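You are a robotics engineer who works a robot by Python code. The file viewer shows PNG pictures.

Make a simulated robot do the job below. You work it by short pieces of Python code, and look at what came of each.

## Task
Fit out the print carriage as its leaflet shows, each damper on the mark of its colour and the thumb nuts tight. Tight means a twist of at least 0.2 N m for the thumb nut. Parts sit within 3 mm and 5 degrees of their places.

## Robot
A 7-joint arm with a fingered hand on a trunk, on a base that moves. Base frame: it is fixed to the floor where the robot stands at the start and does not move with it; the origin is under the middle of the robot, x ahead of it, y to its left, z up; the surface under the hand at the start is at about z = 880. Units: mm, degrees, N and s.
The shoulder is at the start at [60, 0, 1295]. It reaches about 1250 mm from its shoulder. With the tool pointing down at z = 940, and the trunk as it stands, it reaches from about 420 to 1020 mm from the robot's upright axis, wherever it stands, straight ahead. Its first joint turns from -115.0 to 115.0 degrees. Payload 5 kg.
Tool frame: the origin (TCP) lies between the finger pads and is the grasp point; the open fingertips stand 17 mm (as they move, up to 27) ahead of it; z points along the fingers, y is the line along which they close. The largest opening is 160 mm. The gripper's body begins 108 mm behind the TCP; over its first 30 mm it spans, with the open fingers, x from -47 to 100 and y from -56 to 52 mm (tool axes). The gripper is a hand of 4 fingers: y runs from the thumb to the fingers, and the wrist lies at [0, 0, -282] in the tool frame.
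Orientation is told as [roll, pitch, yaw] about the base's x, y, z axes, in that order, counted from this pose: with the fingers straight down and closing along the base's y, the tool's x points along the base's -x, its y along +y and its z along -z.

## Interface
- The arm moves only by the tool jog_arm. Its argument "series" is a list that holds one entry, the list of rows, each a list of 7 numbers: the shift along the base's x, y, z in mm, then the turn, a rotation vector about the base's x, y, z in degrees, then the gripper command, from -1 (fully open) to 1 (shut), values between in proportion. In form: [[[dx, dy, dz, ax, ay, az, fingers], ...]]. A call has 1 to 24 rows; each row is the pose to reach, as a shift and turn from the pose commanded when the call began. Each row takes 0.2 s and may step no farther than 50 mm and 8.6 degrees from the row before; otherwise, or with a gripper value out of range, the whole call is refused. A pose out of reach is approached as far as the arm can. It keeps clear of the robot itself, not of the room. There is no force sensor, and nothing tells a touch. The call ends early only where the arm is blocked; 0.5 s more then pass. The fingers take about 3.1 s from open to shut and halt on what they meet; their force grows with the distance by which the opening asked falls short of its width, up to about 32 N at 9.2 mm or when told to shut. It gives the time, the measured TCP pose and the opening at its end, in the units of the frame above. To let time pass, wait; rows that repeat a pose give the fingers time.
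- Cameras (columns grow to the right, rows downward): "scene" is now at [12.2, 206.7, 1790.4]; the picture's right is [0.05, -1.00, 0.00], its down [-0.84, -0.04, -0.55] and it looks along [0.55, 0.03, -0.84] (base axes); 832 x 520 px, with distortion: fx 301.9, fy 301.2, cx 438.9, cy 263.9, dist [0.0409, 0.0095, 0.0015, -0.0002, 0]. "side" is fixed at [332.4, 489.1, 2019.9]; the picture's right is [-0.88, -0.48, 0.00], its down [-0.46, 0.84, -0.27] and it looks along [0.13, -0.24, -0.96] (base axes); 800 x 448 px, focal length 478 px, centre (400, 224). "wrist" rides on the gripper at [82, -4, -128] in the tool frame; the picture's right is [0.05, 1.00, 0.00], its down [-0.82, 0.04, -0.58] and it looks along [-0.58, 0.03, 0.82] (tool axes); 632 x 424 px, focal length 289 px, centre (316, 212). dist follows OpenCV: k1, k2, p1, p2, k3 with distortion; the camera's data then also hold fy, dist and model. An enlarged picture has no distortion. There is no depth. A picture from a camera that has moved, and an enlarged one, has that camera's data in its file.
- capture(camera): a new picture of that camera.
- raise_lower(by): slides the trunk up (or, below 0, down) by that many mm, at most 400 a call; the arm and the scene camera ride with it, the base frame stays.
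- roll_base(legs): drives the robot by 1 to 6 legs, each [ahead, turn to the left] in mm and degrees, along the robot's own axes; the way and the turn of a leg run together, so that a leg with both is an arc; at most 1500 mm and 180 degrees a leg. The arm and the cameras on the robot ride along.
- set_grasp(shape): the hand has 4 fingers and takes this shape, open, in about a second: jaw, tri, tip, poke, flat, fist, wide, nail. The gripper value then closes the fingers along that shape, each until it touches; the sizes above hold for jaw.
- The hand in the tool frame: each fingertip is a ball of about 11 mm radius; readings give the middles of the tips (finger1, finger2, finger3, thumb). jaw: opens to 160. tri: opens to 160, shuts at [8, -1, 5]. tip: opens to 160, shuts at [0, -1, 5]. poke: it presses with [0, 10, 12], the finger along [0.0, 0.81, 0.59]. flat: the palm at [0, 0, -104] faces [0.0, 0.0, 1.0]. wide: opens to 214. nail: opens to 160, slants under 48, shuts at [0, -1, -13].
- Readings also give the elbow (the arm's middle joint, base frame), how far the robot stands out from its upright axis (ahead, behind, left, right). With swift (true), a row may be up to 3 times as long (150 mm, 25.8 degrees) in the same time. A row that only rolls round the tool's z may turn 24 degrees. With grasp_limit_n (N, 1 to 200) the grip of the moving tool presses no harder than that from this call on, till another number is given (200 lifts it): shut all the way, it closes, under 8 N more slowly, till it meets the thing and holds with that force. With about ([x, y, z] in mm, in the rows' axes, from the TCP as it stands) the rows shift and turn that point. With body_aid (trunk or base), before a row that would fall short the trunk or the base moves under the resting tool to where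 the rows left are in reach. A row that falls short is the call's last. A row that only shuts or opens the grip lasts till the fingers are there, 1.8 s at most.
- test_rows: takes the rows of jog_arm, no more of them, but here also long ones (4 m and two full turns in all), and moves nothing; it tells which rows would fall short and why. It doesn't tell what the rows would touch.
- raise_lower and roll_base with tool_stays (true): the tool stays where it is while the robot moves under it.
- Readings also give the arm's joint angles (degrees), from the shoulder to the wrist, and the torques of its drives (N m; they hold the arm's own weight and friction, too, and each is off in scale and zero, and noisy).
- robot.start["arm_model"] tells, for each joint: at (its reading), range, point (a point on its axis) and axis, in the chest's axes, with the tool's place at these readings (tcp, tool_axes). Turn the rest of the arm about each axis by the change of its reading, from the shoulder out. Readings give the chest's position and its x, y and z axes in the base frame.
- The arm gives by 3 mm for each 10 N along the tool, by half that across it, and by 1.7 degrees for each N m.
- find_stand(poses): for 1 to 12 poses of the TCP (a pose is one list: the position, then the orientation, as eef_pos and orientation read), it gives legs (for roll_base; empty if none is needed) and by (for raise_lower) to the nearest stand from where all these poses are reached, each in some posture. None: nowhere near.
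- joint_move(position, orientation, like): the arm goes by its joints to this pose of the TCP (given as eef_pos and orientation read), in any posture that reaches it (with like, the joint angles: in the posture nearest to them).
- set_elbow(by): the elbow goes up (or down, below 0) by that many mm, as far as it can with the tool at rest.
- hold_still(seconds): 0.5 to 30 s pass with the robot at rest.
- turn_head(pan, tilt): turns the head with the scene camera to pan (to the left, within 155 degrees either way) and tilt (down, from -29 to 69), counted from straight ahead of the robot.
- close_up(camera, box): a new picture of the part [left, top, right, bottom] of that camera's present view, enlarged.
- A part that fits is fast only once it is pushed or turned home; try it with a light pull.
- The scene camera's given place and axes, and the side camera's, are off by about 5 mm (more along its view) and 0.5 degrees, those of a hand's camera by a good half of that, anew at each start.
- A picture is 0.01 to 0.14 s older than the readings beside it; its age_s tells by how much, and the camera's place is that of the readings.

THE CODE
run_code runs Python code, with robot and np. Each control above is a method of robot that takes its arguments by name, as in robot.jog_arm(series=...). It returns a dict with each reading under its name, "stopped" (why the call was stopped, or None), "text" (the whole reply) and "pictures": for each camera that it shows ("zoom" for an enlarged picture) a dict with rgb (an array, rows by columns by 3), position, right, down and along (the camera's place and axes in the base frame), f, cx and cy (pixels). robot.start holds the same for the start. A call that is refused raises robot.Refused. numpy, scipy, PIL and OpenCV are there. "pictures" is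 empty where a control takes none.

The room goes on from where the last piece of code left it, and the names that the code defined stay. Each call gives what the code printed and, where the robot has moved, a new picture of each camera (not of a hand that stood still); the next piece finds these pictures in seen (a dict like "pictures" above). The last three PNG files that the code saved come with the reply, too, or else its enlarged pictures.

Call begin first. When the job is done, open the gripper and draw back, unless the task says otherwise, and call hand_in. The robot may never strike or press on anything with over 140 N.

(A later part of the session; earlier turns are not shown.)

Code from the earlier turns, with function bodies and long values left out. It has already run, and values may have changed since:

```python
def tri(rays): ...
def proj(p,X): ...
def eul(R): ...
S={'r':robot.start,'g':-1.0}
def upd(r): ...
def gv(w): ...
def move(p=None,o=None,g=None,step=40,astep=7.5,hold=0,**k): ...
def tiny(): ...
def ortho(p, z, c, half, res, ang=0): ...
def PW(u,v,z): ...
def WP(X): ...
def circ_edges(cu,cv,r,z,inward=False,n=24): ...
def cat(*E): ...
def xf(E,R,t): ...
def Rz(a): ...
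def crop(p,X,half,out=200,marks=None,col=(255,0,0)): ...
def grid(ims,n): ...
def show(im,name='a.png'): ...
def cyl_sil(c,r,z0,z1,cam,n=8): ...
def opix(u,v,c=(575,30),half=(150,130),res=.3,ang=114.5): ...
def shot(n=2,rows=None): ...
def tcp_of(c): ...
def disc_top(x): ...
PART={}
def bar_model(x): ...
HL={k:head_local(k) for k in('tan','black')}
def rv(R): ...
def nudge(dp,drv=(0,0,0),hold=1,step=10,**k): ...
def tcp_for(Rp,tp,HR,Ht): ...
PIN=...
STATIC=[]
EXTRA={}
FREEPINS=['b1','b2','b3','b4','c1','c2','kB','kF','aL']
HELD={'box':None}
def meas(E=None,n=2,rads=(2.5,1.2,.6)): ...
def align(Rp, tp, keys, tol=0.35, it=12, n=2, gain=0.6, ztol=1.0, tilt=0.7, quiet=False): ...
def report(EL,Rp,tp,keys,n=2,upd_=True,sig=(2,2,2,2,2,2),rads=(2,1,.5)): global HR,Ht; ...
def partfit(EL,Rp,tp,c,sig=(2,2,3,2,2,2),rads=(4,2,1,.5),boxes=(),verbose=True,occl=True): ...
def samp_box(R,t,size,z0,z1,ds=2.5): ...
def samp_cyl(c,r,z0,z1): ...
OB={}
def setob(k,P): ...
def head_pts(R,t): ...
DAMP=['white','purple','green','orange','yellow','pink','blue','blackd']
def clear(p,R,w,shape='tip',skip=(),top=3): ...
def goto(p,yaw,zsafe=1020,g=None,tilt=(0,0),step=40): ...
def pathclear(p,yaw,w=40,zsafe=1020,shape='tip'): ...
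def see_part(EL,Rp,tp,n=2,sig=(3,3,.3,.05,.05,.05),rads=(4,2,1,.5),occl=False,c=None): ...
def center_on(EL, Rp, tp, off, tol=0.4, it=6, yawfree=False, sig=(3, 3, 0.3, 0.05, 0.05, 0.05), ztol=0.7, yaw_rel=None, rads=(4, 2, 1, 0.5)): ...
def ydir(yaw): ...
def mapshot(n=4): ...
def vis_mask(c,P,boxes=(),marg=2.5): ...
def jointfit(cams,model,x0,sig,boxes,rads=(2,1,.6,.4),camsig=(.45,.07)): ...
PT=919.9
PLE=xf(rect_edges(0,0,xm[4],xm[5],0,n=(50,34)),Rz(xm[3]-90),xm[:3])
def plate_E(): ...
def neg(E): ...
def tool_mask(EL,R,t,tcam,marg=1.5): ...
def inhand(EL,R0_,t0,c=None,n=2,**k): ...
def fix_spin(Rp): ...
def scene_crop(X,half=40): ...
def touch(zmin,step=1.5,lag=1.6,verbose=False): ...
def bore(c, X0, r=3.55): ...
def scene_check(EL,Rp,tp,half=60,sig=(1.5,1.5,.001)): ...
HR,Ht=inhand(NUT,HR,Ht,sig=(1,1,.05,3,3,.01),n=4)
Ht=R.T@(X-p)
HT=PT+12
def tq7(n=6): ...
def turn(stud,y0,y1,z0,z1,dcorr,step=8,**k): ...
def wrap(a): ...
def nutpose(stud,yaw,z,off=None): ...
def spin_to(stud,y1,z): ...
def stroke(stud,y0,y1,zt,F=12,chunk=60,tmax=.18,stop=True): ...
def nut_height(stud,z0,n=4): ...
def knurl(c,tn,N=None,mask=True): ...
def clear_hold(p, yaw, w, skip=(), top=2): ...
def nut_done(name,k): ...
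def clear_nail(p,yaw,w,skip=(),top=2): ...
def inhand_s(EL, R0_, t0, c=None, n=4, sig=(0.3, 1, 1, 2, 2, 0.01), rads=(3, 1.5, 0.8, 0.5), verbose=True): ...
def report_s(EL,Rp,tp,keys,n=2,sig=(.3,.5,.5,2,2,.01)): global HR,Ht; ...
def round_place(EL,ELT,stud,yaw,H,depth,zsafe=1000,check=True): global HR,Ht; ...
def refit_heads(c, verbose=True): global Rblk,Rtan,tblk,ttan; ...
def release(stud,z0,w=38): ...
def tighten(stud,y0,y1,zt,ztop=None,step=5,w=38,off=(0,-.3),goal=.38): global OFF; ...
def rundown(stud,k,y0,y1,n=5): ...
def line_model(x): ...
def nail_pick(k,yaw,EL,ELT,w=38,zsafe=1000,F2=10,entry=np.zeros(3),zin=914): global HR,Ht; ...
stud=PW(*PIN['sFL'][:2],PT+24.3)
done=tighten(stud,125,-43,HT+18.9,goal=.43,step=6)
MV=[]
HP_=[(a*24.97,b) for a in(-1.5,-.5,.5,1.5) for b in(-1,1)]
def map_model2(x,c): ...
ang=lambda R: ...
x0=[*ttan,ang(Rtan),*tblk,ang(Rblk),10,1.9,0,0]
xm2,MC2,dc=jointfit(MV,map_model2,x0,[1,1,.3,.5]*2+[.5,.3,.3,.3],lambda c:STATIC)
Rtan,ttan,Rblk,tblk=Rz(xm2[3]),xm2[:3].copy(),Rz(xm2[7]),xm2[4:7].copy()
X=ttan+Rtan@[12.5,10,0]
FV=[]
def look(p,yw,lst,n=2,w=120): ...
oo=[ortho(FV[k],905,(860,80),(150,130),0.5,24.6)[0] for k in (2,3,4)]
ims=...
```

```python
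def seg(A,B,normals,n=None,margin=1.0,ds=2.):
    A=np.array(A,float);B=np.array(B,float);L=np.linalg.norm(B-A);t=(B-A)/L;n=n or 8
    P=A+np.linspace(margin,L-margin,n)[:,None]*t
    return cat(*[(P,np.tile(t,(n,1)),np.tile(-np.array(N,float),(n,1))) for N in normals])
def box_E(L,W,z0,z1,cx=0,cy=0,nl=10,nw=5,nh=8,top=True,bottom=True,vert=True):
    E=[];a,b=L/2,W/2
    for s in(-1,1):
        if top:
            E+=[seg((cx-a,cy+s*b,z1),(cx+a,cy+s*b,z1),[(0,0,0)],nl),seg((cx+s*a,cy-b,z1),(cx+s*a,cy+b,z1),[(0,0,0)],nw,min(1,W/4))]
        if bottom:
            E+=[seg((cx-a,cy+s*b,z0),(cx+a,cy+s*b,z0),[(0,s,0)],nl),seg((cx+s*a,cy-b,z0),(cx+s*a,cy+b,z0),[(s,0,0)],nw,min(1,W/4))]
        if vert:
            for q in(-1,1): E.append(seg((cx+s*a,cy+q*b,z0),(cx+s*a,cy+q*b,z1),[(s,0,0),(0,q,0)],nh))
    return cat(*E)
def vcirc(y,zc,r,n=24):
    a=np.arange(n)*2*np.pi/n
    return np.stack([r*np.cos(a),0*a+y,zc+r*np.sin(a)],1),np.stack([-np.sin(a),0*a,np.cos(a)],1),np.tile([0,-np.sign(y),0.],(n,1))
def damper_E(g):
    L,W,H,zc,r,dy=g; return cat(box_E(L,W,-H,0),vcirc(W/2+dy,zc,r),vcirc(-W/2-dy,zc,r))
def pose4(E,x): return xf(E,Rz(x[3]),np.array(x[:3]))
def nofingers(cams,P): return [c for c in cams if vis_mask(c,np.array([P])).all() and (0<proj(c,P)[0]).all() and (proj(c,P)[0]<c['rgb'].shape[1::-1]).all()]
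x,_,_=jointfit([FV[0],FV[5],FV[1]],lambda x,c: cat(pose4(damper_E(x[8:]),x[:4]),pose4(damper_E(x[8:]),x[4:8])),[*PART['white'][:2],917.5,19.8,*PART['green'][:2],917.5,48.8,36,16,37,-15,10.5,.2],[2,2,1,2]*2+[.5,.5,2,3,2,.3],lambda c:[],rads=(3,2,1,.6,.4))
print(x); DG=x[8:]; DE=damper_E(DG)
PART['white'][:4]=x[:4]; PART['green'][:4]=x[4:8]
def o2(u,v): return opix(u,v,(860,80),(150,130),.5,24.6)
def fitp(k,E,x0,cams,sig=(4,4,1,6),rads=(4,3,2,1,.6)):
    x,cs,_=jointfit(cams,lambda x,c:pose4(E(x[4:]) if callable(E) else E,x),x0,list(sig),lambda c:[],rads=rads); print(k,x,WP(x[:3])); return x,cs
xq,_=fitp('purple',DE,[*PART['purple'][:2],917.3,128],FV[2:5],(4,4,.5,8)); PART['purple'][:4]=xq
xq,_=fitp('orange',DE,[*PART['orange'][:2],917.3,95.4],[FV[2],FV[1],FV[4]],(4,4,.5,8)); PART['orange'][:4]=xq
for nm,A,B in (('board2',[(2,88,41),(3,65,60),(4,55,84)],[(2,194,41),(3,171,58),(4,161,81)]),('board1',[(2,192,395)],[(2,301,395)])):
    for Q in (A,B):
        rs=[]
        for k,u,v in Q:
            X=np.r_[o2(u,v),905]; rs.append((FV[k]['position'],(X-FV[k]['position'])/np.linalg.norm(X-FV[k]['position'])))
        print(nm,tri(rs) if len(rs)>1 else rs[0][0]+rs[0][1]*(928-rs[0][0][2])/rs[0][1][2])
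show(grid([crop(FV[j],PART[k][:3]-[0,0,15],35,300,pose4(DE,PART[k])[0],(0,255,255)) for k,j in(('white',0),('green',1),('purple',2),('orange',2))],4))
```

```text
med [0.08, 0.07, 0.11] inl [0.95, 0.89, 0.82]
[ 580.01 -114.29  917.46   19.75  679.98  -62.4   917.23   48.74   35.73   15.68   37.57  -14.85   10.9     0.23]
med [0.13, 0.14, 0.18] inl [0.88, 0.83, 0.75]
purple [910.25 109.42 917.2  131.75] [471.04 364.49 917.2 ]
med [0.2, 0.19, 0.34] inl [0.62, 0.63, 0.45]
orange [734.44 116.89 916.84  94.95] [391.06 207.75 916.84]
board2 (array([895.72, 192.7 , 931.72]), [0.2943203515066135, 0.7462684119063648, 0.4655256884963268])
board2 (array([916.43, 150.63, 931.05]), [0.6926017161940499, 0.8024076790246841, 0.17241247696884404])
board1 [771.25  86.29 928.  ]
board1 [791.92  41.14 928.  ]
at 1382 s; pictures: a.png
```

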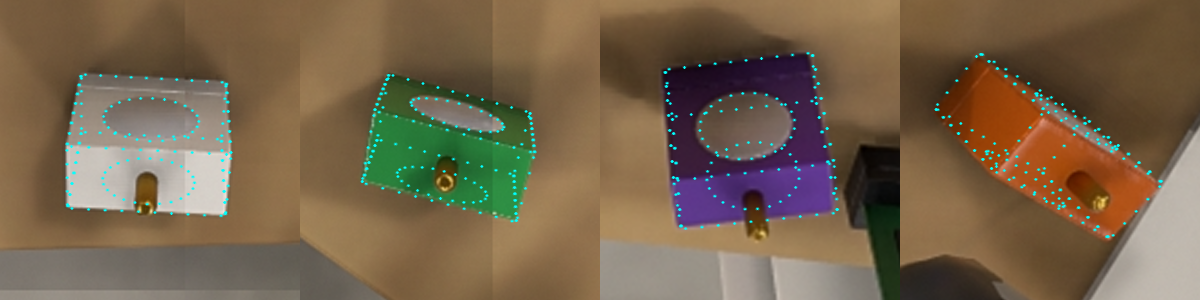

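```python
TZ=879.9
def board_E(g):
    L,T_,Lb,Wb,H,Hb=g; return cat(box_E(L,T_,-(H-Hb),0,bottom=False,nw=2,nh=8),box_E(Lb,Wb,-H,-(H-Hb),nh=4))
x,cs,_=jointfit(FV[1:5],lambda x,c: cat(pose4(board_E(x[8:]),x[:4]),pose4(board_E(x[8:]),x[4:8])),[906,171.7,931,116,781,63,931,114.6,47,2,51,16,51,12],[3,3,2,3]*2+[1,1,2,3,2,3],lambda c:[],rads=(4,3,2,1,.6))
print(x); BG=x[8:]; PART['board2']=x[:4]; PART['board1']=x[4:8]; BE=board_E(BG)
ims=[crop(cs[j],PART[k][:3]-[0,0,25],45,300,pose4(BE,PART[k])[0],(0,255,255)) for k,j in(('board2',1),('board2',3),('board1',1),('board1',0))]
def clip_E(g):
    L,W,H,s=g; return cat(box_E(L,W,-H,0),seg((-L/2,s/2,0),(L/2,s/2,0),[(0,0,0)]),seg((-L/2,-s/2,0),(L/2,-s/2,0),[(0,0,0)]))
c0=o2(393,405)
xq,cs=fitp('clip',clip_E,[*c0,904,19,30,22,24,7],FV[1:5],(4,4,4,6,3,3,4,2)); PART['clip']=xq[:4]; CG=xq[4:]; CE=clip_E(CG)
ims+=[crop(cs[j],xq[:3]-[0,0,12],30,300,pose4(CE,xq)[0],(0,255,255)) for j in (1,2)]
x,cs,_=jointfit(FV[2:5],lambda x,c:cat(disc_top(x[:5]),bar_model(x[5:])),[*PART['roller1'][:2],894,15,4.1,*PART['bar2'][:2],889,131.7,104,22,25,3],[4,4,1,.3,.3,4,4,1,3,1,1,.1,.3],lambda c:[],rads=(4,3,2,1,.6)); print(x)
PART['roller1']=x[:5]; PART['bar2']=x[5:]
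ims+=[crop(cs[1],x[:3]-[0,0,6],25,300,disc_top(x[:5])[0],(0,255,255)),crop(cs[0],x[5:8],60,300,bar_model(x[5:])[0],(0,255,255))]
show(grid(ims,4))
```

```text
med [0.17, 0.25, 0.25, 0.39] inl [0.72, 0.57, 0.56, 0.35]
[905.67 173.67 929.21 116.36 779.68  62.43 930.53 114.77  49.45   0.36  51.24  17.28  49.53  12.56]
med [0.06, 0.14, 0.07, 0.12] inl [0.89, 0.89, 0.97, 0.93]
clip [813.06   9.04 905.43  15.33  29.49  23.5   25.67   6.08] [521.85 234.34 905.43]
med [0.04, 0.02, 0.04] inl [0.99, 1.0, 1.0]
[943.52  65.8  894.34  15.04   4.09 848.61  92.34 889.07 131.84 103.65  21.86  24.94   2.91]
at 1382 s; pictures: a.png
```

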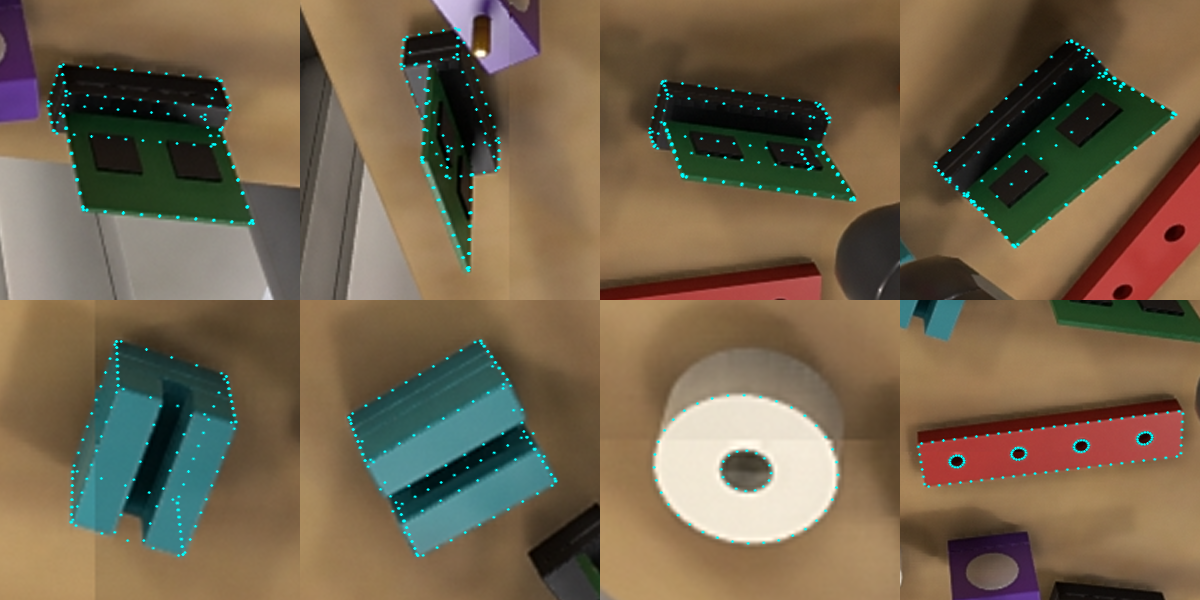

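```python
def part_ob(k):
    x=PART[k]
    if k in DAMP: setob(k,np.vstack([samp_box(Rz(x[3]),x[:3],(36,16),-38,0),samp_cyl(x,2.5,x[2],x[2]+12)]))
    elif k[:3] in('nut','rol'): setob(k,samp_cyl(x,x[3],x[2]-14,x[2]))
    elif k[:3]=='bar': setob(k,samp_box(Rz(x[3]),x[:3],(104,22),-9,0))
    elif k[:3]=='boa': setob(k,np.vstack([samp_box(Rz(x[3]),x[:3],(49,3),-38,0),samp_box(Rz(x[3]),x[:3],(52,17),-50,-38)]))
    elif k=='clip': setob(k,samp_box(Rz(x[3]),x[:3],(30,24),-26,0))
for k in DAMP: PART[k][2]=917.4
for k in DAMP+['board1','board2','clip','roller1','bar2']: part_ob(k)
def colclear(p,R,w,skip,ztop,hold=False):
    return min((clear_hold(np.r_[p[:2],h],R,w,skip,1) if hold else clear(np.r_[p[:2],h],R,w,skip=skip,top=1))[0] for h in np.arange(p[2],ztop,8))
def pinch_pick(k,EL,yaw_rel,flip,w,dz,F=200,zsafe=1000,zhover=25,lift=30,minclear=2,offy=.8):
    # yaw = part angle + yaw_rel + flip; dz = TCP height over the part's top
    global HR,Ht
    x=PART[k]; yaw=x[3]+yaw_rel+flip; tp=np.array(x[:3]); Rp=Rz(x[3])
    pc=pathclear(tp,yaw,w,zsafe); col=colclear(tp+[0,0,dz],yaw,w,[k],zsafe); ch=colclear(tp+[0,0,dz],yaw,w-12,[k],zsafe,True); print('yaw %.1f'%yaw,'clear',pc,col,ch)
    assert pc[0]>10 and col[0]>minclear
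    goto(tp+[0,0,dz+zhover],yaw,zsafe=zsafe,g=gv(w)); sg=(3,3,.3,.05,.05,4)
    p,R,Rp,tp=center_on(EL,Rp,tp,ydir(yaw)*offy+[0,0,dz+zhover],sig=sg,tol=.8,it=3,ztol=2,yaw_rel=yaw_rel,rads=(5,3,2,1,.5),occl=True)
    nudge([0,0,-zhover],step=8); tp[2]=x[2]
    p,R,Rp,tp=center_on(EL,Rp,tp,ydir(yaw)*offy+[0,0,dz],sig=sg,tol=.4,it=6,ztol=1,yaw_rel=yaw_rel,occl=True)
    HR=R.T@Rp; Ht=R.T@(tp-p); S['yaw']=yaw
    move(g=1,hold=8,grasp_limit_n=8); move(g=1,hold=4,grasp_limit_n=F); upd(robot.hold_still(seconds=1.5))
    HR,Ht=inhand(EL,HR,Ht,sig=(2,2,1,3,3,3)); print('w',S['r']['gripper_width'])
    nudge([0,0,lift],step=8); HR,Ht=inhand(EL,HR,Ht,sig=(2,2,1,3,3,3),n=4); print('w',S['r']['gripper_width'],np.array(S['r']['fingertips'])[[0,2]].ravel()); del OB[k]
def center_on(EL,Rp,tp,off,tol=.4,it=6,sig=(3,3,.3,.05,.05,.05),ztol=.7,yaw_rel=None,rads=(4,2,1,.5),occl=False):
    z=tp[2]
    for i in range(it+1):
        p,R,R2,t2=see_part(EL,Rp,tp,sig=sig,rads=rads,occl=occl); e=t2+off-p
        dy=0 if yaw_rel is None else ((ang(R2)+yaw_rel-eul(R)[2]+90)%180-90)
        if S['pinf']['inl']<.45: raise RuntimeError('poor part fit %.2f'%S['pinf']['inl'])
        if (np.abs(e[:2]).max()<tol and abs(e[2])<ztol and abs(dy)<.7) or i==it: break
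        nudge(e*(1 if np.linalg.norm(e)>1.5 else .7),[0,0,dy]); tp=np.r_[t2[:2],z]; Rp=Rz(ang(R2))
    print('centred',i,e,'dyaw %.1f'%dy,'part',t2,'inl %.2f'%S['pinf']['inl']); return p,R,R2,t2
pinch_pick('white',DE,90,0,48,-6,F=25)
show(crop(S['tcam'],Ht+[0,0,15],40,500,S['hE'][0]))
```

```text
yaw 109.8 clear (59.9, 'white') (16.3, 'roller2') (7.0, 'roller2')
centred 1 [-0.14 -0.28  0.13] dyaw -0.1 part [ 579.26 -113.7   917.36] inl 0.96
centred 4 [-0.25  0.17 -0.26] dyaw -0.0 part [ 578.98 -113.85  917.29] inl 0.93
in hand t [-0.23  0.01 -6.63] tilt [ 0.55 -0.55 90.22] n 69 inl 0.96
w 32.0
in hand t [-0.44  0.01 -6.47] tilt [ 0.77 -0.4  90.23] n 69 inl 0.91
w 32.0 [ 29.7  95.3   4.4 -30.2  95.2   5.5]
at 1396 s; pictures: scene, wrist, side, a.png
```

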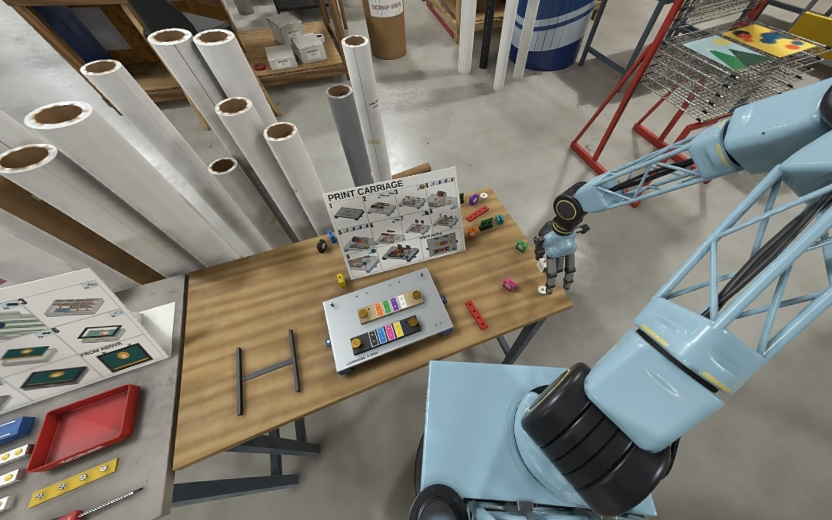

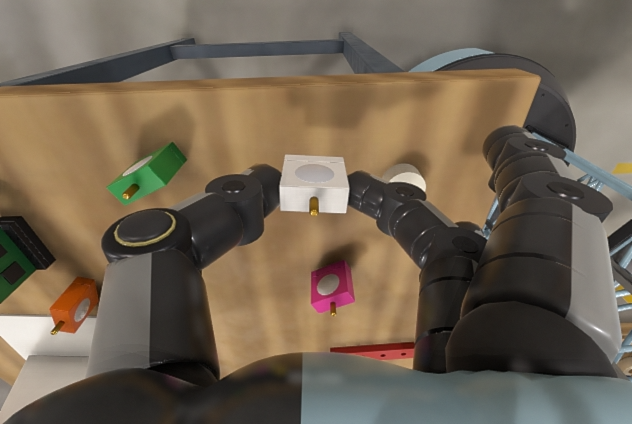

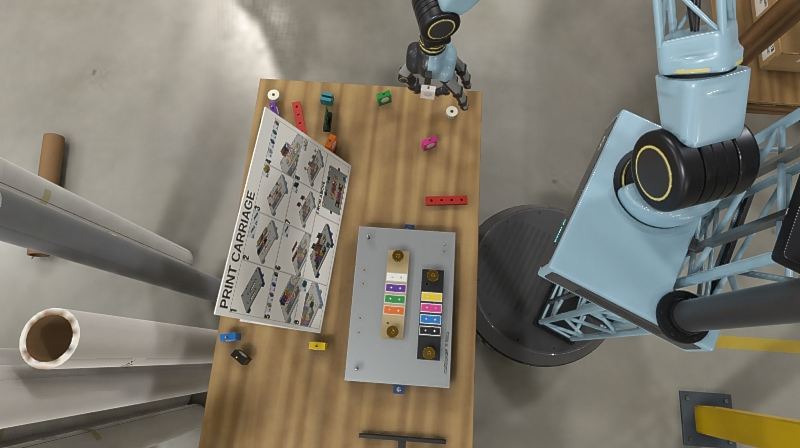

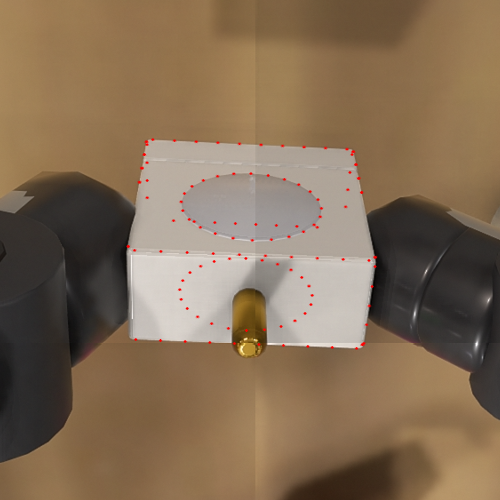

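```python
SEAT={}
for k,a in zip(('orange','green','purple','white'),(1.5,.5,-.5,-1.5)): SEAT[k]=(Rtan@Rz(90),ttan+Rtan@[a*24.97,0,38])
for k,a in zip(('blackd','blue','pink','yellow'),(1.5,.5,-.5,-1.5)): SEAT[k]=(Rblk@Rz(90),tblk+Rblk@[a*24.97,0,38])
def choose(Rp,yaw):
    # of the two ways round, the one that puts the hand nearest this yaw
    return min((Rp,Rp@Rz(180)),key=lambda Q:abs(wrap(eul(Q@HR.T)[2]-yaw)))
def bring(k,EL,yaw,box,keys,pin=7,zsafe=1030,w=36,via=None,tol=.3,Rp=None):
    global HR,Ht
    R0_,tp=SEAT[k]; Rp=choose(R0_,yaw) if Rp is None else Rp; HELD['box']=box
    pt,Rt=tcp_for(Rp,tp+[0,0,pin+12],HR,Ht); e=eul(Rt); e[2]=yaw+wrap(e[2]-yaw)
    pc=pathclear(pt,e[2],w,zsafe); col=colclear(pt-[0,0,pin+12],e[2],w,[],zsafe,True); print('clear',pc,col); assert pc[0]>25 and col[0]>0
    goto(pt,e[2],zsafe=zsafe,tilt=e[:2])
    HR,Ht=inhand(EL,HR,Ht,sig=(1,1,1,2,2,2),n=4)
    align(Rp,tp+[0,0,pin+5],keys,tol=.8,it=3,quiet=True)
    align(Rp,tp+[0,0,pin+1.3],keys,tol=tol,ztol=.7)
    return Rp,tp
def push(EL,Rp,tp,keys,steps,maxlag=2.5,zgoal=None,maxslip=1.2,maxtilt=3):
    for d in steps:
        H0=Ht.copy(); nudge([0,0,-d]); e,lag=report(EL,Rp,tp,keys,sig=(.7,.7,.7,1.5,1.5,1.5)); R=tcp_of(S['cam'])[1]
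        if lag[2]>maxlag or np.linalg.norm(Ht-H0)>maxslip or np.linalg.norm(rv(R@HR@Rp.T)[:2])>maxtilt or (zgoal is not None and e[:,2].mean()<zgoal): break
    return e,lag
KD=[(10,0,-38),(-10,0,-38)]
Rp,tp=bring('white',DE,-66,((36,16),-38,0),KD)
e,lag=push(DE,Rp,tp,KD,[1.5]*9)
show(crop(S['tcam'],Ht+[0,0,15],40,500,S['hE'][0]))
```

```text
clear (66.2, 'nut2') (13.1, 'tan')
in hand t [-0.16  0.03 -6.62] tilt [ 0.44 -0.86 90.15] n 63 inl 0.98
align 3 it True err [0.09 0.11 0.18 0.11 0.07 0.21] rot [ 0.29  0.04 -0.13] n 427 inl 0.97
off(u,v,z) [ 0.7  -0.31  6.8   0.67 -0.31  6.77] rot [-0.21 -0.02  0.09] | slip [-0.07  0.    0.01] [-0.01  0.07  0.05] | lag [-0.24 -0.45 -0.19] inl 0.96 0.97
off(u,v,z) [ 0.45 -0.16  5.13  0.46 -0.16  5.1 ] rot [-0.28 -0.03 -0.03] | slip [ 0.    0.   -0.01] [ 0.01 -0.05  0.13] | lag [-0.2  -0.14 -0.38] inl 0.98 0.98
off(u,v,z) [0.32 0.17 3.82 0.33 0.17 3.83] rot [-0.39 -0.22 -0.01] | slip [ 0.02 -0.02 -0.01] [-0.13 -0.18 -0.03] | lag [-0.05  0.18 -0.17] inl 0.97 1.00
off(u,v,z) [ 0.46 -0.56  2.1   0.46 -0.56  2.12] rot [-0.36 -0.23  0.  ] | slip [ 0.09  0.06 -0.18] [ 0.02  0.01 -0.02] | lag [-0.68 -0.36 -0.57] inl 0.97 0.97
off(u,v,z) [ 0.24 -0.41  0.52  0.16 -0.41  0.53] rot [-0.39 -0.19  0.22] | slip [-0.04  0.01  0.07] [-0.01  0.02 -0.21] | lag [-0.66 -0.02 -0.59] inl 0.96 0.89
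off(u,v,z) [ 0.04 -0.04  0.29  0.03 -0.04  0.26] rot [-0.4  -0.09  0.04] | slip [ 0.06  0.02 -0.16] [ 0.11 -0.    0.2 ] | lag [-0.32  0.23  0.5 ] inl 0.98 0.90
off(u,v,z) [ 0.18 -0.08  0.15  0.17 -0.08  0.11] rot [-0.61 -0.13  0.02] | slip [-0.07  0.03  0.03] [ 0.08 -0.2  -0.01] | lag [-0.37  0.29  1.89] inl 0.97 0.91
off(u,v,z) [ 0.11 -0.02  0.22  0.11 -0.02  0.21] rot [-0.47 -0.17  0.01] | slip [-0.07 -0.   -0.35] [-0.1   0.11  0.01] | lag [-0.4   0.34  3.12] inl 0.97 0.90
at 1412 s; pictures: scene, wrist, side, a.png
```

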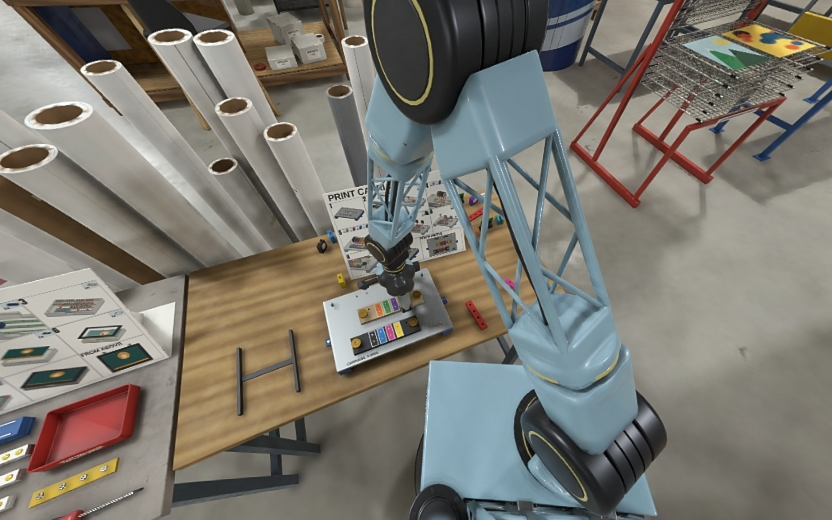

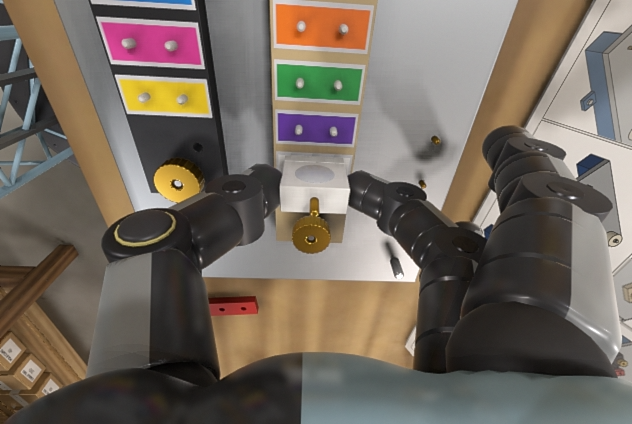

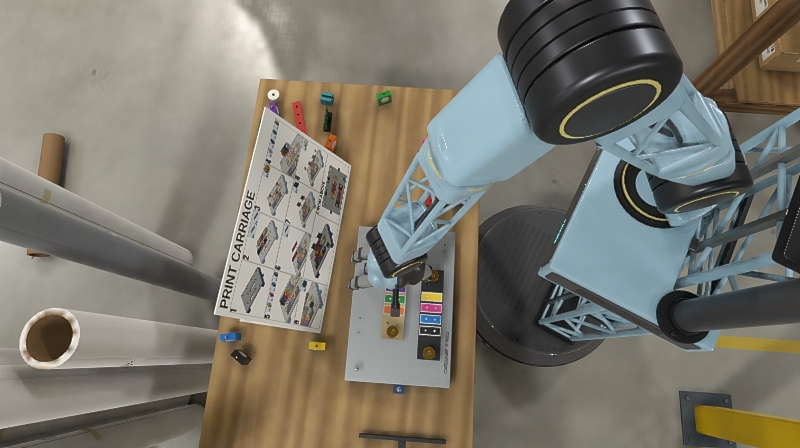

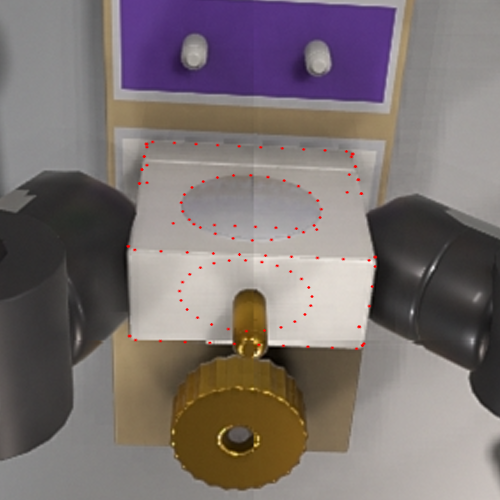

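```python
e,lag=push(DE,Rp,tp,KD,[2.5],maxlag=9)
print('pull')
nudge([0,0,lag[2]]); e,lag=report(DE,Rp,tp,KD)
for i in range(3):
    nudge([0,0,.7]); e,lag=report(DE,Rp,tp,KD)
    if e[:,2].mean()>1.0: break
tiny()
```

```text
off(u,v,z) [ 0.17 -0.02  0.28  0.12 -0.01  0.27] rot [-0.6  -0.25  0.13] | slip [ 0.05  0.09 -0.47] [ 0.   -0.15 -0.12] | lag [-0.48  0.31  5.21] inl 0.97 0.87
pull
off(u,v,z) [ 0.1  -0.05  0.35  0.07 -0.05  0.29] rot [-0.62 -0.08  0.09] | slip [ 0.09 -0.12  0.49] [0.09 0.07 0.06] | lag [-0.29  0.33  0.53] inl 0.97 0.88
off(u,v,z) [ 0.05 -0.04  0.33  0.04 -0.04  0.27] rot [-0.55 -0.07  0.03] | slip [-0.   -0.09  0.25] [-0.05  0.07  0.06] | lag [-0.22  0.35  0.07] inl 0.97 0.91
off(u,v,z) [ 0.04 -0.01  0.25  0.01 -0.01  0.22] rot [-0.33 -0.05  0.08] | slip [-0.01 -0.02  0.1 ] [-0.06  0.18 -0.03] | lag [-0.18  0.26 -0.59] inl 0.97 0.90
off(u,v,z) [ 0.09 -0.05  0.25  0.06 -0.05  0.2 ] rot [-0.44 -0.04  0.09] | slip [ 0.05 -0.01  0.19] [ 0.08 -0.11 -0.02] | lag [-0.16  0.22 -1.11] inl 0.98 0.86
at 1415 s; pictures: scene, wrist, side, t.png
```

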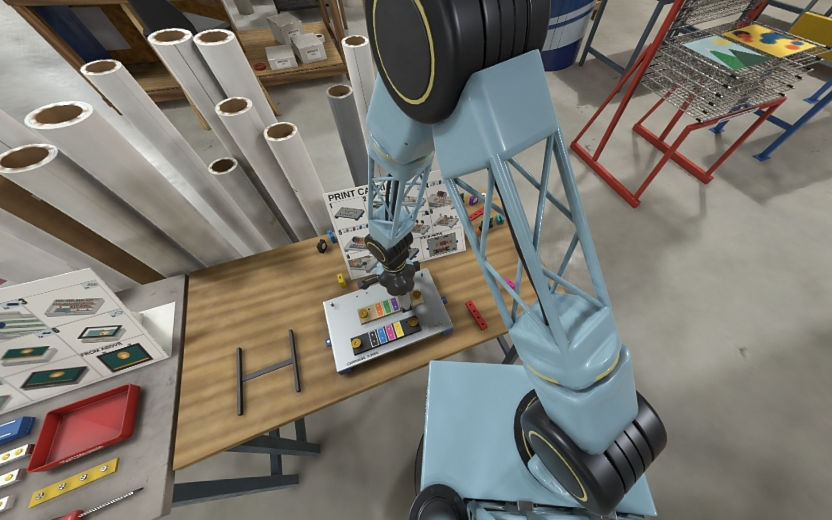

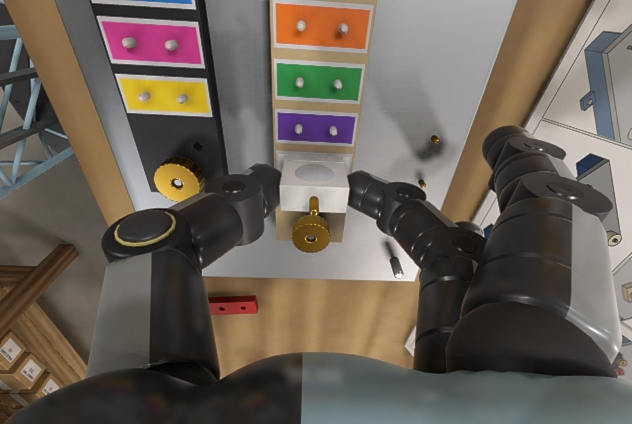

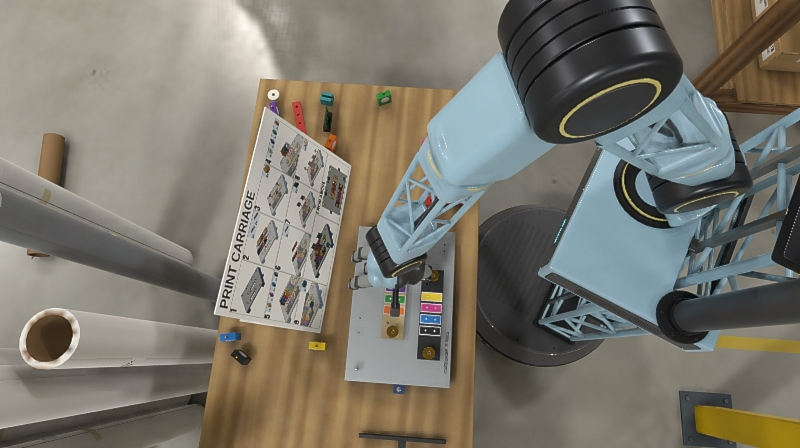

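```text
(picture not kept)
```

```python
nudge([0,0,1.2]); e,lag=report(DE,Rp,tp,KD)
nudge([0,0,lag[2]-4.5-e[:,2].mean()]); e,lag=report(DE,Rp,tp,KD)
nudge([0,0,lag[2]-.5]); move(g=gv(46),hold=3); HELD['box']=None
def settle_part(k,EL,box,up=20):
    nudge([0,0,up]); R0_,tp=SEAT[k]; STATIC.append((R0_,tp,*box)); p,R=meas(n=4)
    R2,t2=partfit(EL,R0_,tp,S['cam'],sig=(1,1,1,1,1,1),rads=(2,1,.5),boxes=STATIC[:-1]); PART[k]=np.r_[tp,ang(R0_)]; part_ob(k); return R2,t2
_=settle_part('white',DE,((36,16),-38,0))
for k in ('purple','orange','green'):
    x=PART[k]
    for rel in (90,-90,0,180):
        w=48 if rel%180 else 28
        print(k,rel,'yaw %.0f'%wrap(x[3]+rel),colclear(x[:3]+[0,0,-4],x[3]+rel,w,[k],1150),clear_hold(x[:3]+[0,0,-4],x[3]+rel,w-12,[k],2))
tiny()
```

```text
off(u,v,z) [ 0.14 -0.05  0.3   0.05 -0.05  0.24] rot [-0.51 -0.05  0.26] | slip [ 0.02 -0.04  0.13] [ 0.01 -0.05 -0.17] | lag [-0.11  0.24 -2.13] inl 0.97 0.89
off(u,v,z) [ 0.04 -0.07  0.23  0.1  -0.07  0.2 ] rot [-0.44 -0.11 -0.18] | slip [-0.05  0.2  -0.93] [-0.01  0.    0.41] | lag [-0.36  0.18  3.78] inl 0.98 0.90
part off(u,v,z) [-0.21  0.06  0.1 ] rot [-0.44 -0.06  0.2 ] n 71 inl 0.93
purple 90 yaw -138 (2.4, 'roller1') [(5.8, 'roller1'), (16.6, 'board2')]
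purple -90 yaw 42 (-3.7, 'leaflet') [(3.4, 'roller1'), (14.5, 'board2')]
purple 0 yaw 132 (-1.6, 'board1') [(-1.6, 'board1'), (11.3, 'clip')]
purple 180 yaw -48 (14.0, 'bar2') [(15.6, 'board2'), (18.6, 'bar2')]
orange 90 yaw -175 (-13.7, 'leaflet') [(-11.6, 'leaflet'), (11.1, 'board1')]
orange -90 yaw 5 (-11.3, 'leaflet') [(-11.0, 'leaflet'), (12.4, 'foot')]
orange 0 yaw 95 (2.0, 'leaflet') [(2.2, 'leaflet'), (20.6, 'board1')]
orange 180 yaw -85 (-5.8, 'leaflet') [(-5.8, 'leaflet'), (8.4, 'bar2')]
green 90 yaw 139 (54.0, 'roller2') [(54.0, 'roller2'), (77.1, 'board1')]
green -90 yaw -41 (13.3, 'clip') [(13.3, 'clip'), (17.9, 'board1')]
green 0 yaw 49 (24.7, 'pink') [(24.7, 'pink'), (97.7, 'roller2')]
green 180 yaw -131 (99.2, 'pink') [(90.2, 'clip'), (101.8, 'pink')]
at 1419 s; pictures: scene, wrist, side, t.png
```

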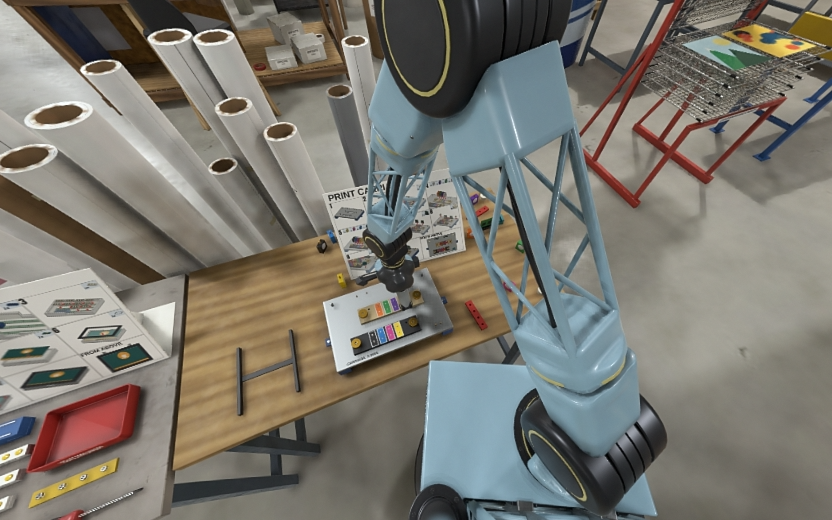

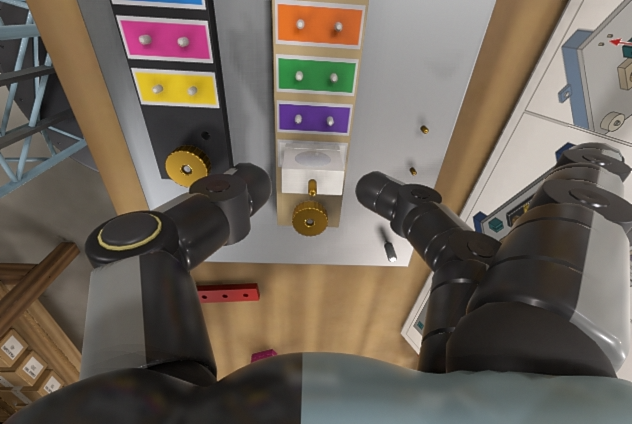

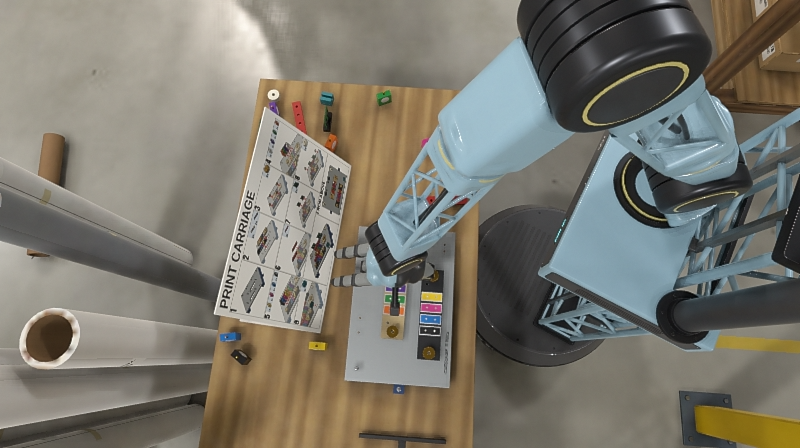

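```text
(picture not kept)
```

```python
nudge([0,0,40],step=20); move([560,60,1030],-90); move([760,-10,1030],-138)
pinch_pick('purple',DE,90,-360,45,-2.5,F=25,zsafe=1030,lift=45)
show(crop(S['tcam'],Ht+[0,0,15],40,400,S['hE'][0]))
```

```text
yaw -138.2 clear (54.8, 'leaflet') (4.4, 'roller1') (7.9, 'roller1')
centred 0 [-0.64  0.06  0.97] dyaw -0.3 part [908.74 108.14 917.15] inl 0.85
centred 1 [ 0.19  0.17 -0.53] dyaw 0.5 part [909.12 108.87 917.75] inl 0.90
in hand t [ 0.25  0.54 -3.24] tilt [ 1.13 -1.21 89.87] n 64 inl 0.88
w 31.0
in hand t [ 0.26  0.57 -3.33] tilt [ 1.25 -1.26 89.86] n 66 inl 1.00
w 31.0 [ 30.2  96.1   3.3 -30.2  94.7   4. ]
at 1436 s; pictures: scene, wrist, side, a.png
```

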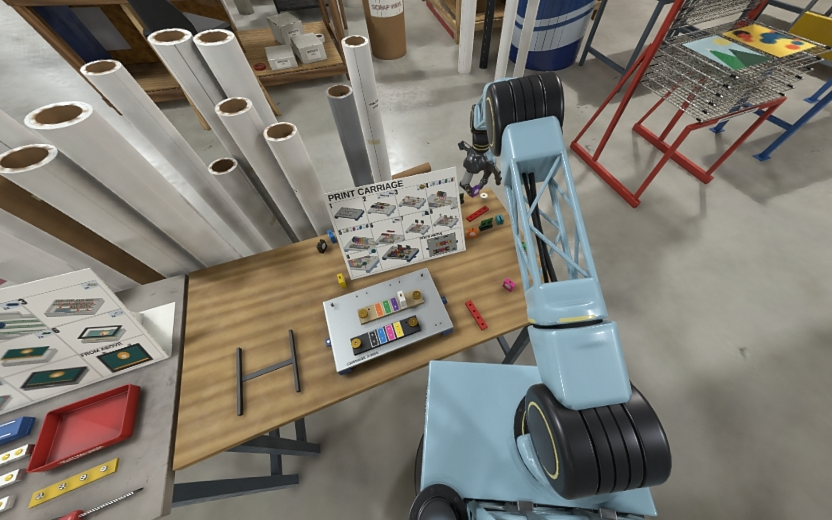

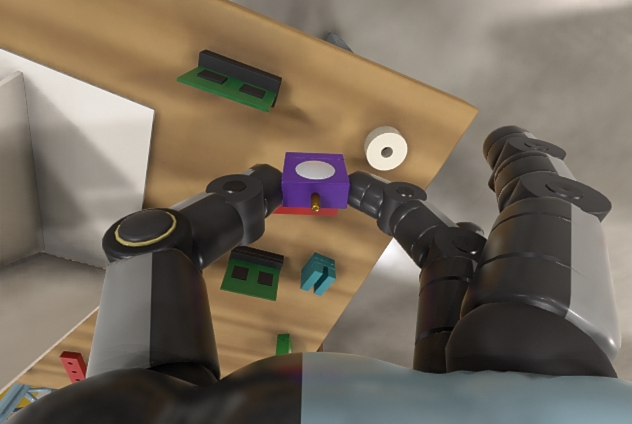

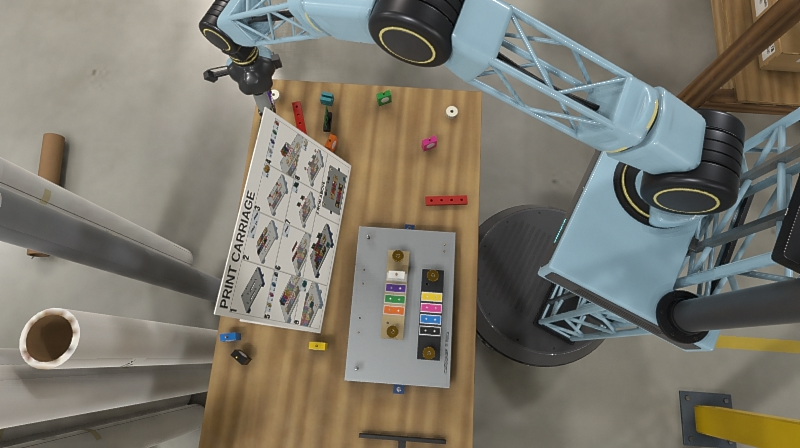

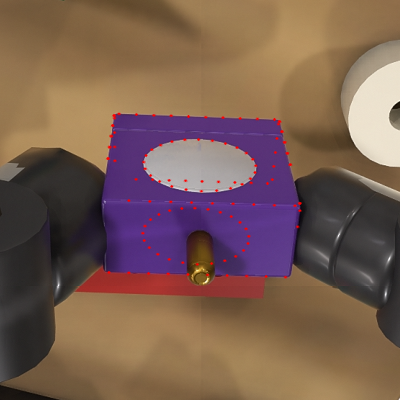

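```python
def seat_part(k,EL,yaw,box,keys,wopen=46,pin=7,w=36,zsafe=1030,Rp=None,pull=True,press=5.0):
    Rp,tp=bring(k,EL,yaw,box,keys,pin=pin,w=w,zsafe=zsafe,Rp=Rp)
    e,lag=push(EL,Rp,tp,keys,[1.7,1.7,2,2,2,2,1.5,1.5,1.5],maxlag=2.2)
    if e[:,2].max()>1.0 or np.abs(e[:,:2]).max()>1.2: print('NOT SEATED'); return False
    nudge([0,0,lag[2]-press-.6],hold=2); e,lag=report(EL,Rp,tp,keys)
    if pull:
        nudge([0,0,lag[2]+2.4]); e2,lag=report(EL,Rp,tp,keys); print('pull: rose %.2f at lag %.1f'%(e2[:,2].mean()-e[:,2].mean(),lag[2]))
        nudge([0,0,lag[2]-4.5-max(0,e2[:,2].mean()-.3)]); p,R=meas(); lag=p-S['cp']
    nudge([0,0,lag[2]-.5]); move(g=gv(wopen),hold=3); HELD['box']=None
    settle_part(k,EL,box); return True
move([S['cp'][0],S['cp'][1],1030],step=25); move([760,-10,1030]); move([540,80,1030],-80)
seat_part('purple',DE,-66,((36,16),-38,0),KD); tiny()
```

```text
clear (37.5, 'white') (8.3, 'white')
in hand t [-0.03  0.64 -3.02] tilt [ 1.83 -1.07 90.01] n 66 inl 1.00
align 9 it True err [ 0.1  -0.15  0.03  0.06 -0.06  0.12] rot [-0.05 -0.29  0.28] n 459 inl 0.95
off(u,v,z) [-0.83 -0.08  6.99 -0.76 -0.08  6.93] rot [ 0.07  0.23 -0.2 ] | slip [ 0.06 -0.09 -0.07] [-0.05  0.01 -0.08] | lag [-0.46 -0.03  0.53] inl 0.96 0.97
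off(u,v,z) [-0.   -0.12  4.75  0.06 -0.12  4.73] rot [ 0.07  0.11 -0.17] | slip [ 0.04 -0.08 -0.09] [-0.09 -0.06 -0.02] | lag [-0.14 -0.79 -0.08] inl 0.96 0.97
off(u,v,z) [-1.79  0.41  3.3  -1.78  0.41  3.37] rot [ 2.45  0.87 -0.  ] | slip [-0.24 -0.05  0.02] [-0.29  2.49 -0.09] | lag [ 0.03 -0.27  0.5 ] inl 0.95 0.71
off(u,v,z) [-0.46 -0.69  0.62 -0.44 -0.69  0.57] rot [-0.22  0.04 -0.07] | slip [0.07 0.08 0.23] [ 0.3  -2.75 -0.01] | lag [-1.01 -0.26  0.02] inl 0.96 0.92
off(u,v,z) [-0.05 -0.54 -0.39 -0.04 -0.54 -0.36] rot [-0.96 -0.51 -0.03] | slip [ 0.26 -0.08 -0.23] [-0.19 -0.9  -0.05] | lag [-0.89 -0.28  0.81] inl 0.96 0.92
off(u,v,z) [ 0.02 -0.19 -0.33  0.01 -0.19 -0.36] rot [-0.62 -0.18  0.01] | slip [-0.    0.08 -0.47] [ 0.17  0.43 -0.04] | lag [-0.4  -0.45  2.38] inl 0.96 0.92
off(u,v,z) [-0.05 -0.23 -0.17 -0.02 -0.23 -0.23] rot [-0.41 -0.02 -0.1 ] | slip [ 0.02  0.1  -0.68] [0.07 0.23 0.11] | lag [-0.4  -0.61  5.06] inl 0.96 0.94
off(u,v,z) [-0.1  -0.13 -0.1  -0.09 -0.13 -0.15] rot [-0.07  0.12 -0.05] | slip [ 0.   -0.25  0.92] [-0.12  0.4  -0.04] | lag [-0.05 -0.65 -1.4 ] inl 0.96 0.96
pull: rose 0.08 at lag -1.4
part off(u,v,z) [ 0.01 -0.02  0.2 ] rot [0.45 0.2  0.16] n 80 inl 1.00
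at 1459 s; pictures: scene, wrist, side, t.png
```

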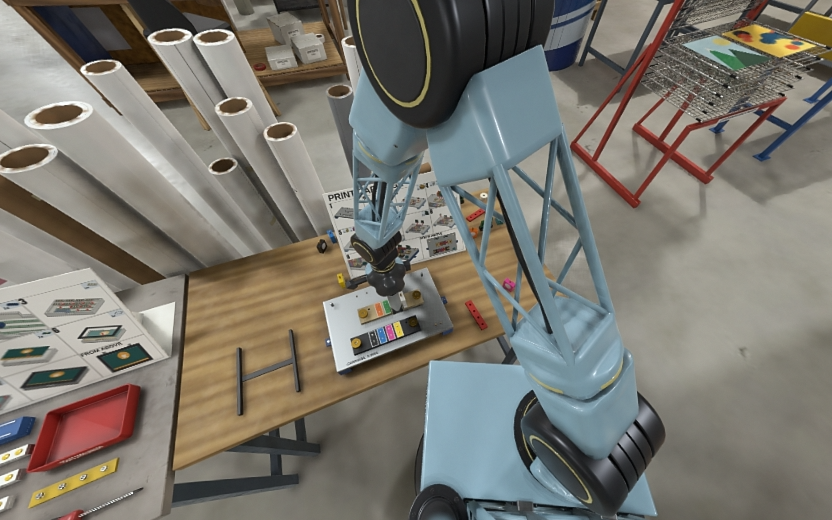

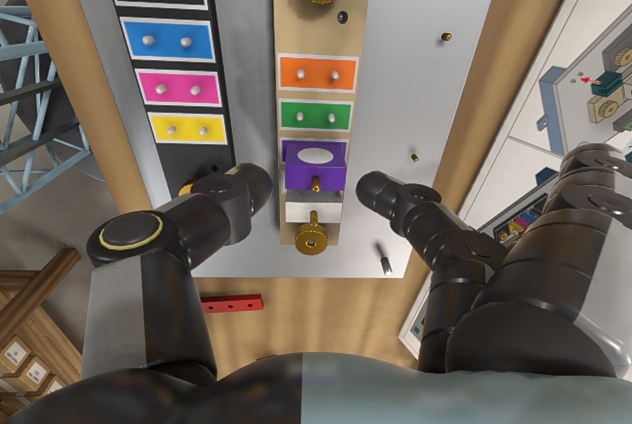

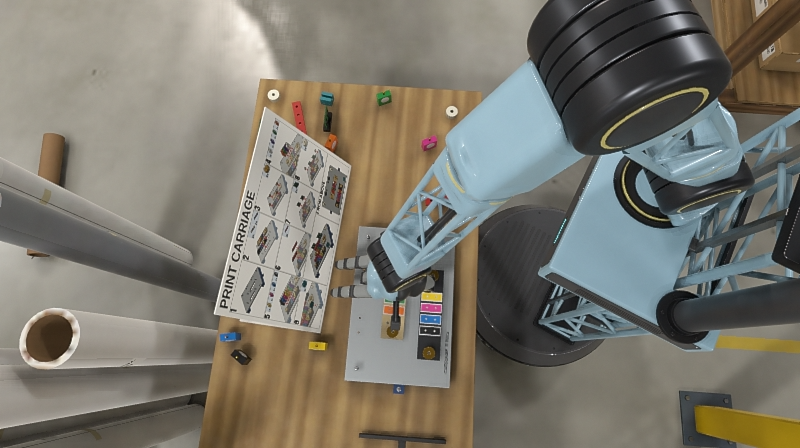

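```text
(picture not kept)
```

```python
nudge([0,0,45],step=20); move([540,60,1030],-55)
pinch_pick('green',DE,90,-180,48,-4,F=25,zsafe=1030,lift=45)
move([S['cp'][0],S['cp'][1],1030],step=25); move([540,80,1030],-60)
seat_part('green',DE,-66,((36,16),-38,0),KD); tiny()
```

```text
yaw -41.3 clear (74.1, 'leaflet') (13.3, 'clip') (13.3, 'clip')
centred 1 [-0.8   0.12  0.6 ] dyaw 0.1 part [680.01 -61.85 917.08] inl 0.86
centred 0 [0.11 0.26 0.99] dyaw 0.0 part [680.7  -61.83 917.39] inl 0.95
in hand t [-0.08 -0.3  -5.25] tilt [  0.58   1.01 -89.82] n 67 inl 0.97
w 31.1
in hand t [-0.05 -0.3  -5.4 ] tilt [  0.55   1.15 -89.94] n 68 inl 0.91
w 31.1 [ 30.   94.9   5.1 -30.3  95.9   4. ]
clear (37.9, 'purple') (8.1, 'purple')
in hand t [ 0.15 -0.13 -5.84] tilt [  0.3    1.25 -90.21] n 67 inl 0.99
align 7 it True err [-0.23  0.07 -0.56 -0.21  0.02 -0.46] rot [-0.24  0.21  0.15] n 424 inl 0.97
off(u,v,z) [ 0.78 -0.2   7.48  0.69 -0.2   7.45] rot [-0.07 -0.13 -0.27] | slip [ 0.14 -0.02 -0.09] [ 0.2  -0.23  0.13] | lag [-0.19 -0.79  0.69] inl 0.97 0.94
off(u,v,z) [ 0.27 -0.04  5.22  0.14 -0.04  5.21] rot [ 0.03 -0.   -0.38] | slip [-0.08 -0.    0.04] [0.06 0.14 0.12] | lag [-0.21 -0.24  0.17] inl 0.97 0.93
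off(u,v,z) [ 0.11 -0.63  3.47  0.01 -0.62  3.42] rot [ 0.1  -0.13 -0.3 ] | slip [ 0.1   0.02 -0.15] [-0.11  0.01 -0.08] | lag [-0.86 -0.49  0.25] inl 0.98 0.94
off(u,v,z) [-1.04 -0.47  1.6  -1.12 -0.47  1.47] rot [ 3.04  0.94 -0.22] | slip [-0.52 -0.02  0.22] [-0.2   3.09 -0.01] | lag [-0.69 -0.85  0.49] inl 0.97 0.75
NOT SEATED
at 1487 s; pictures: scene, wrist, side, t.png
```

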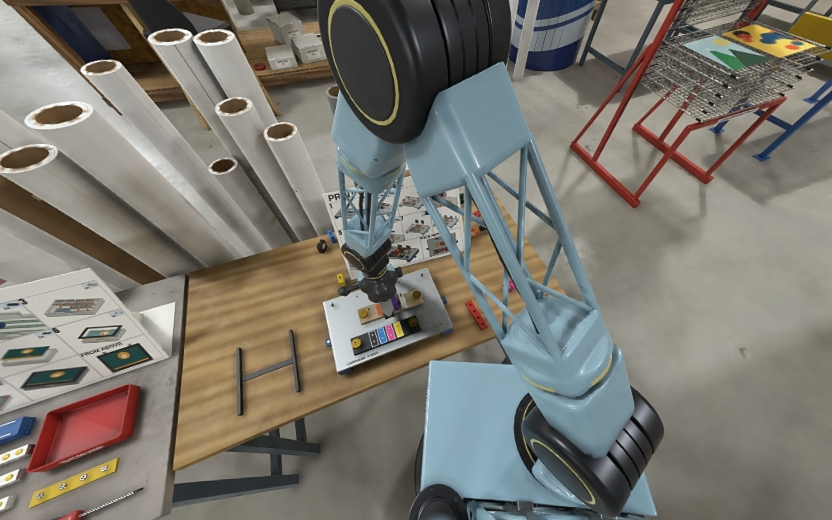

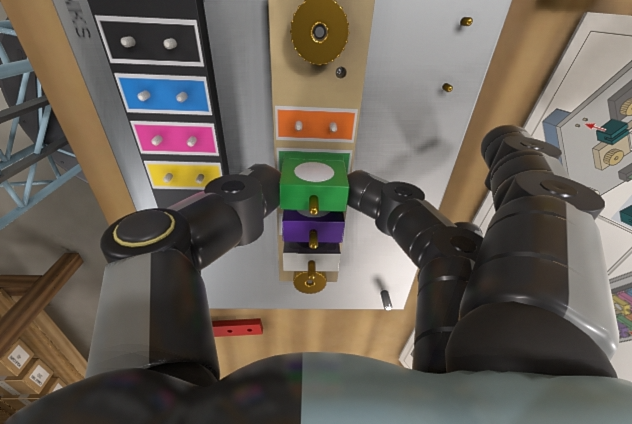

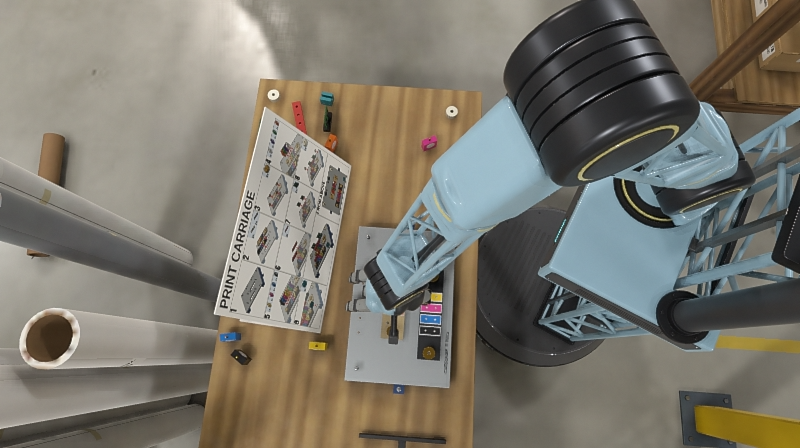

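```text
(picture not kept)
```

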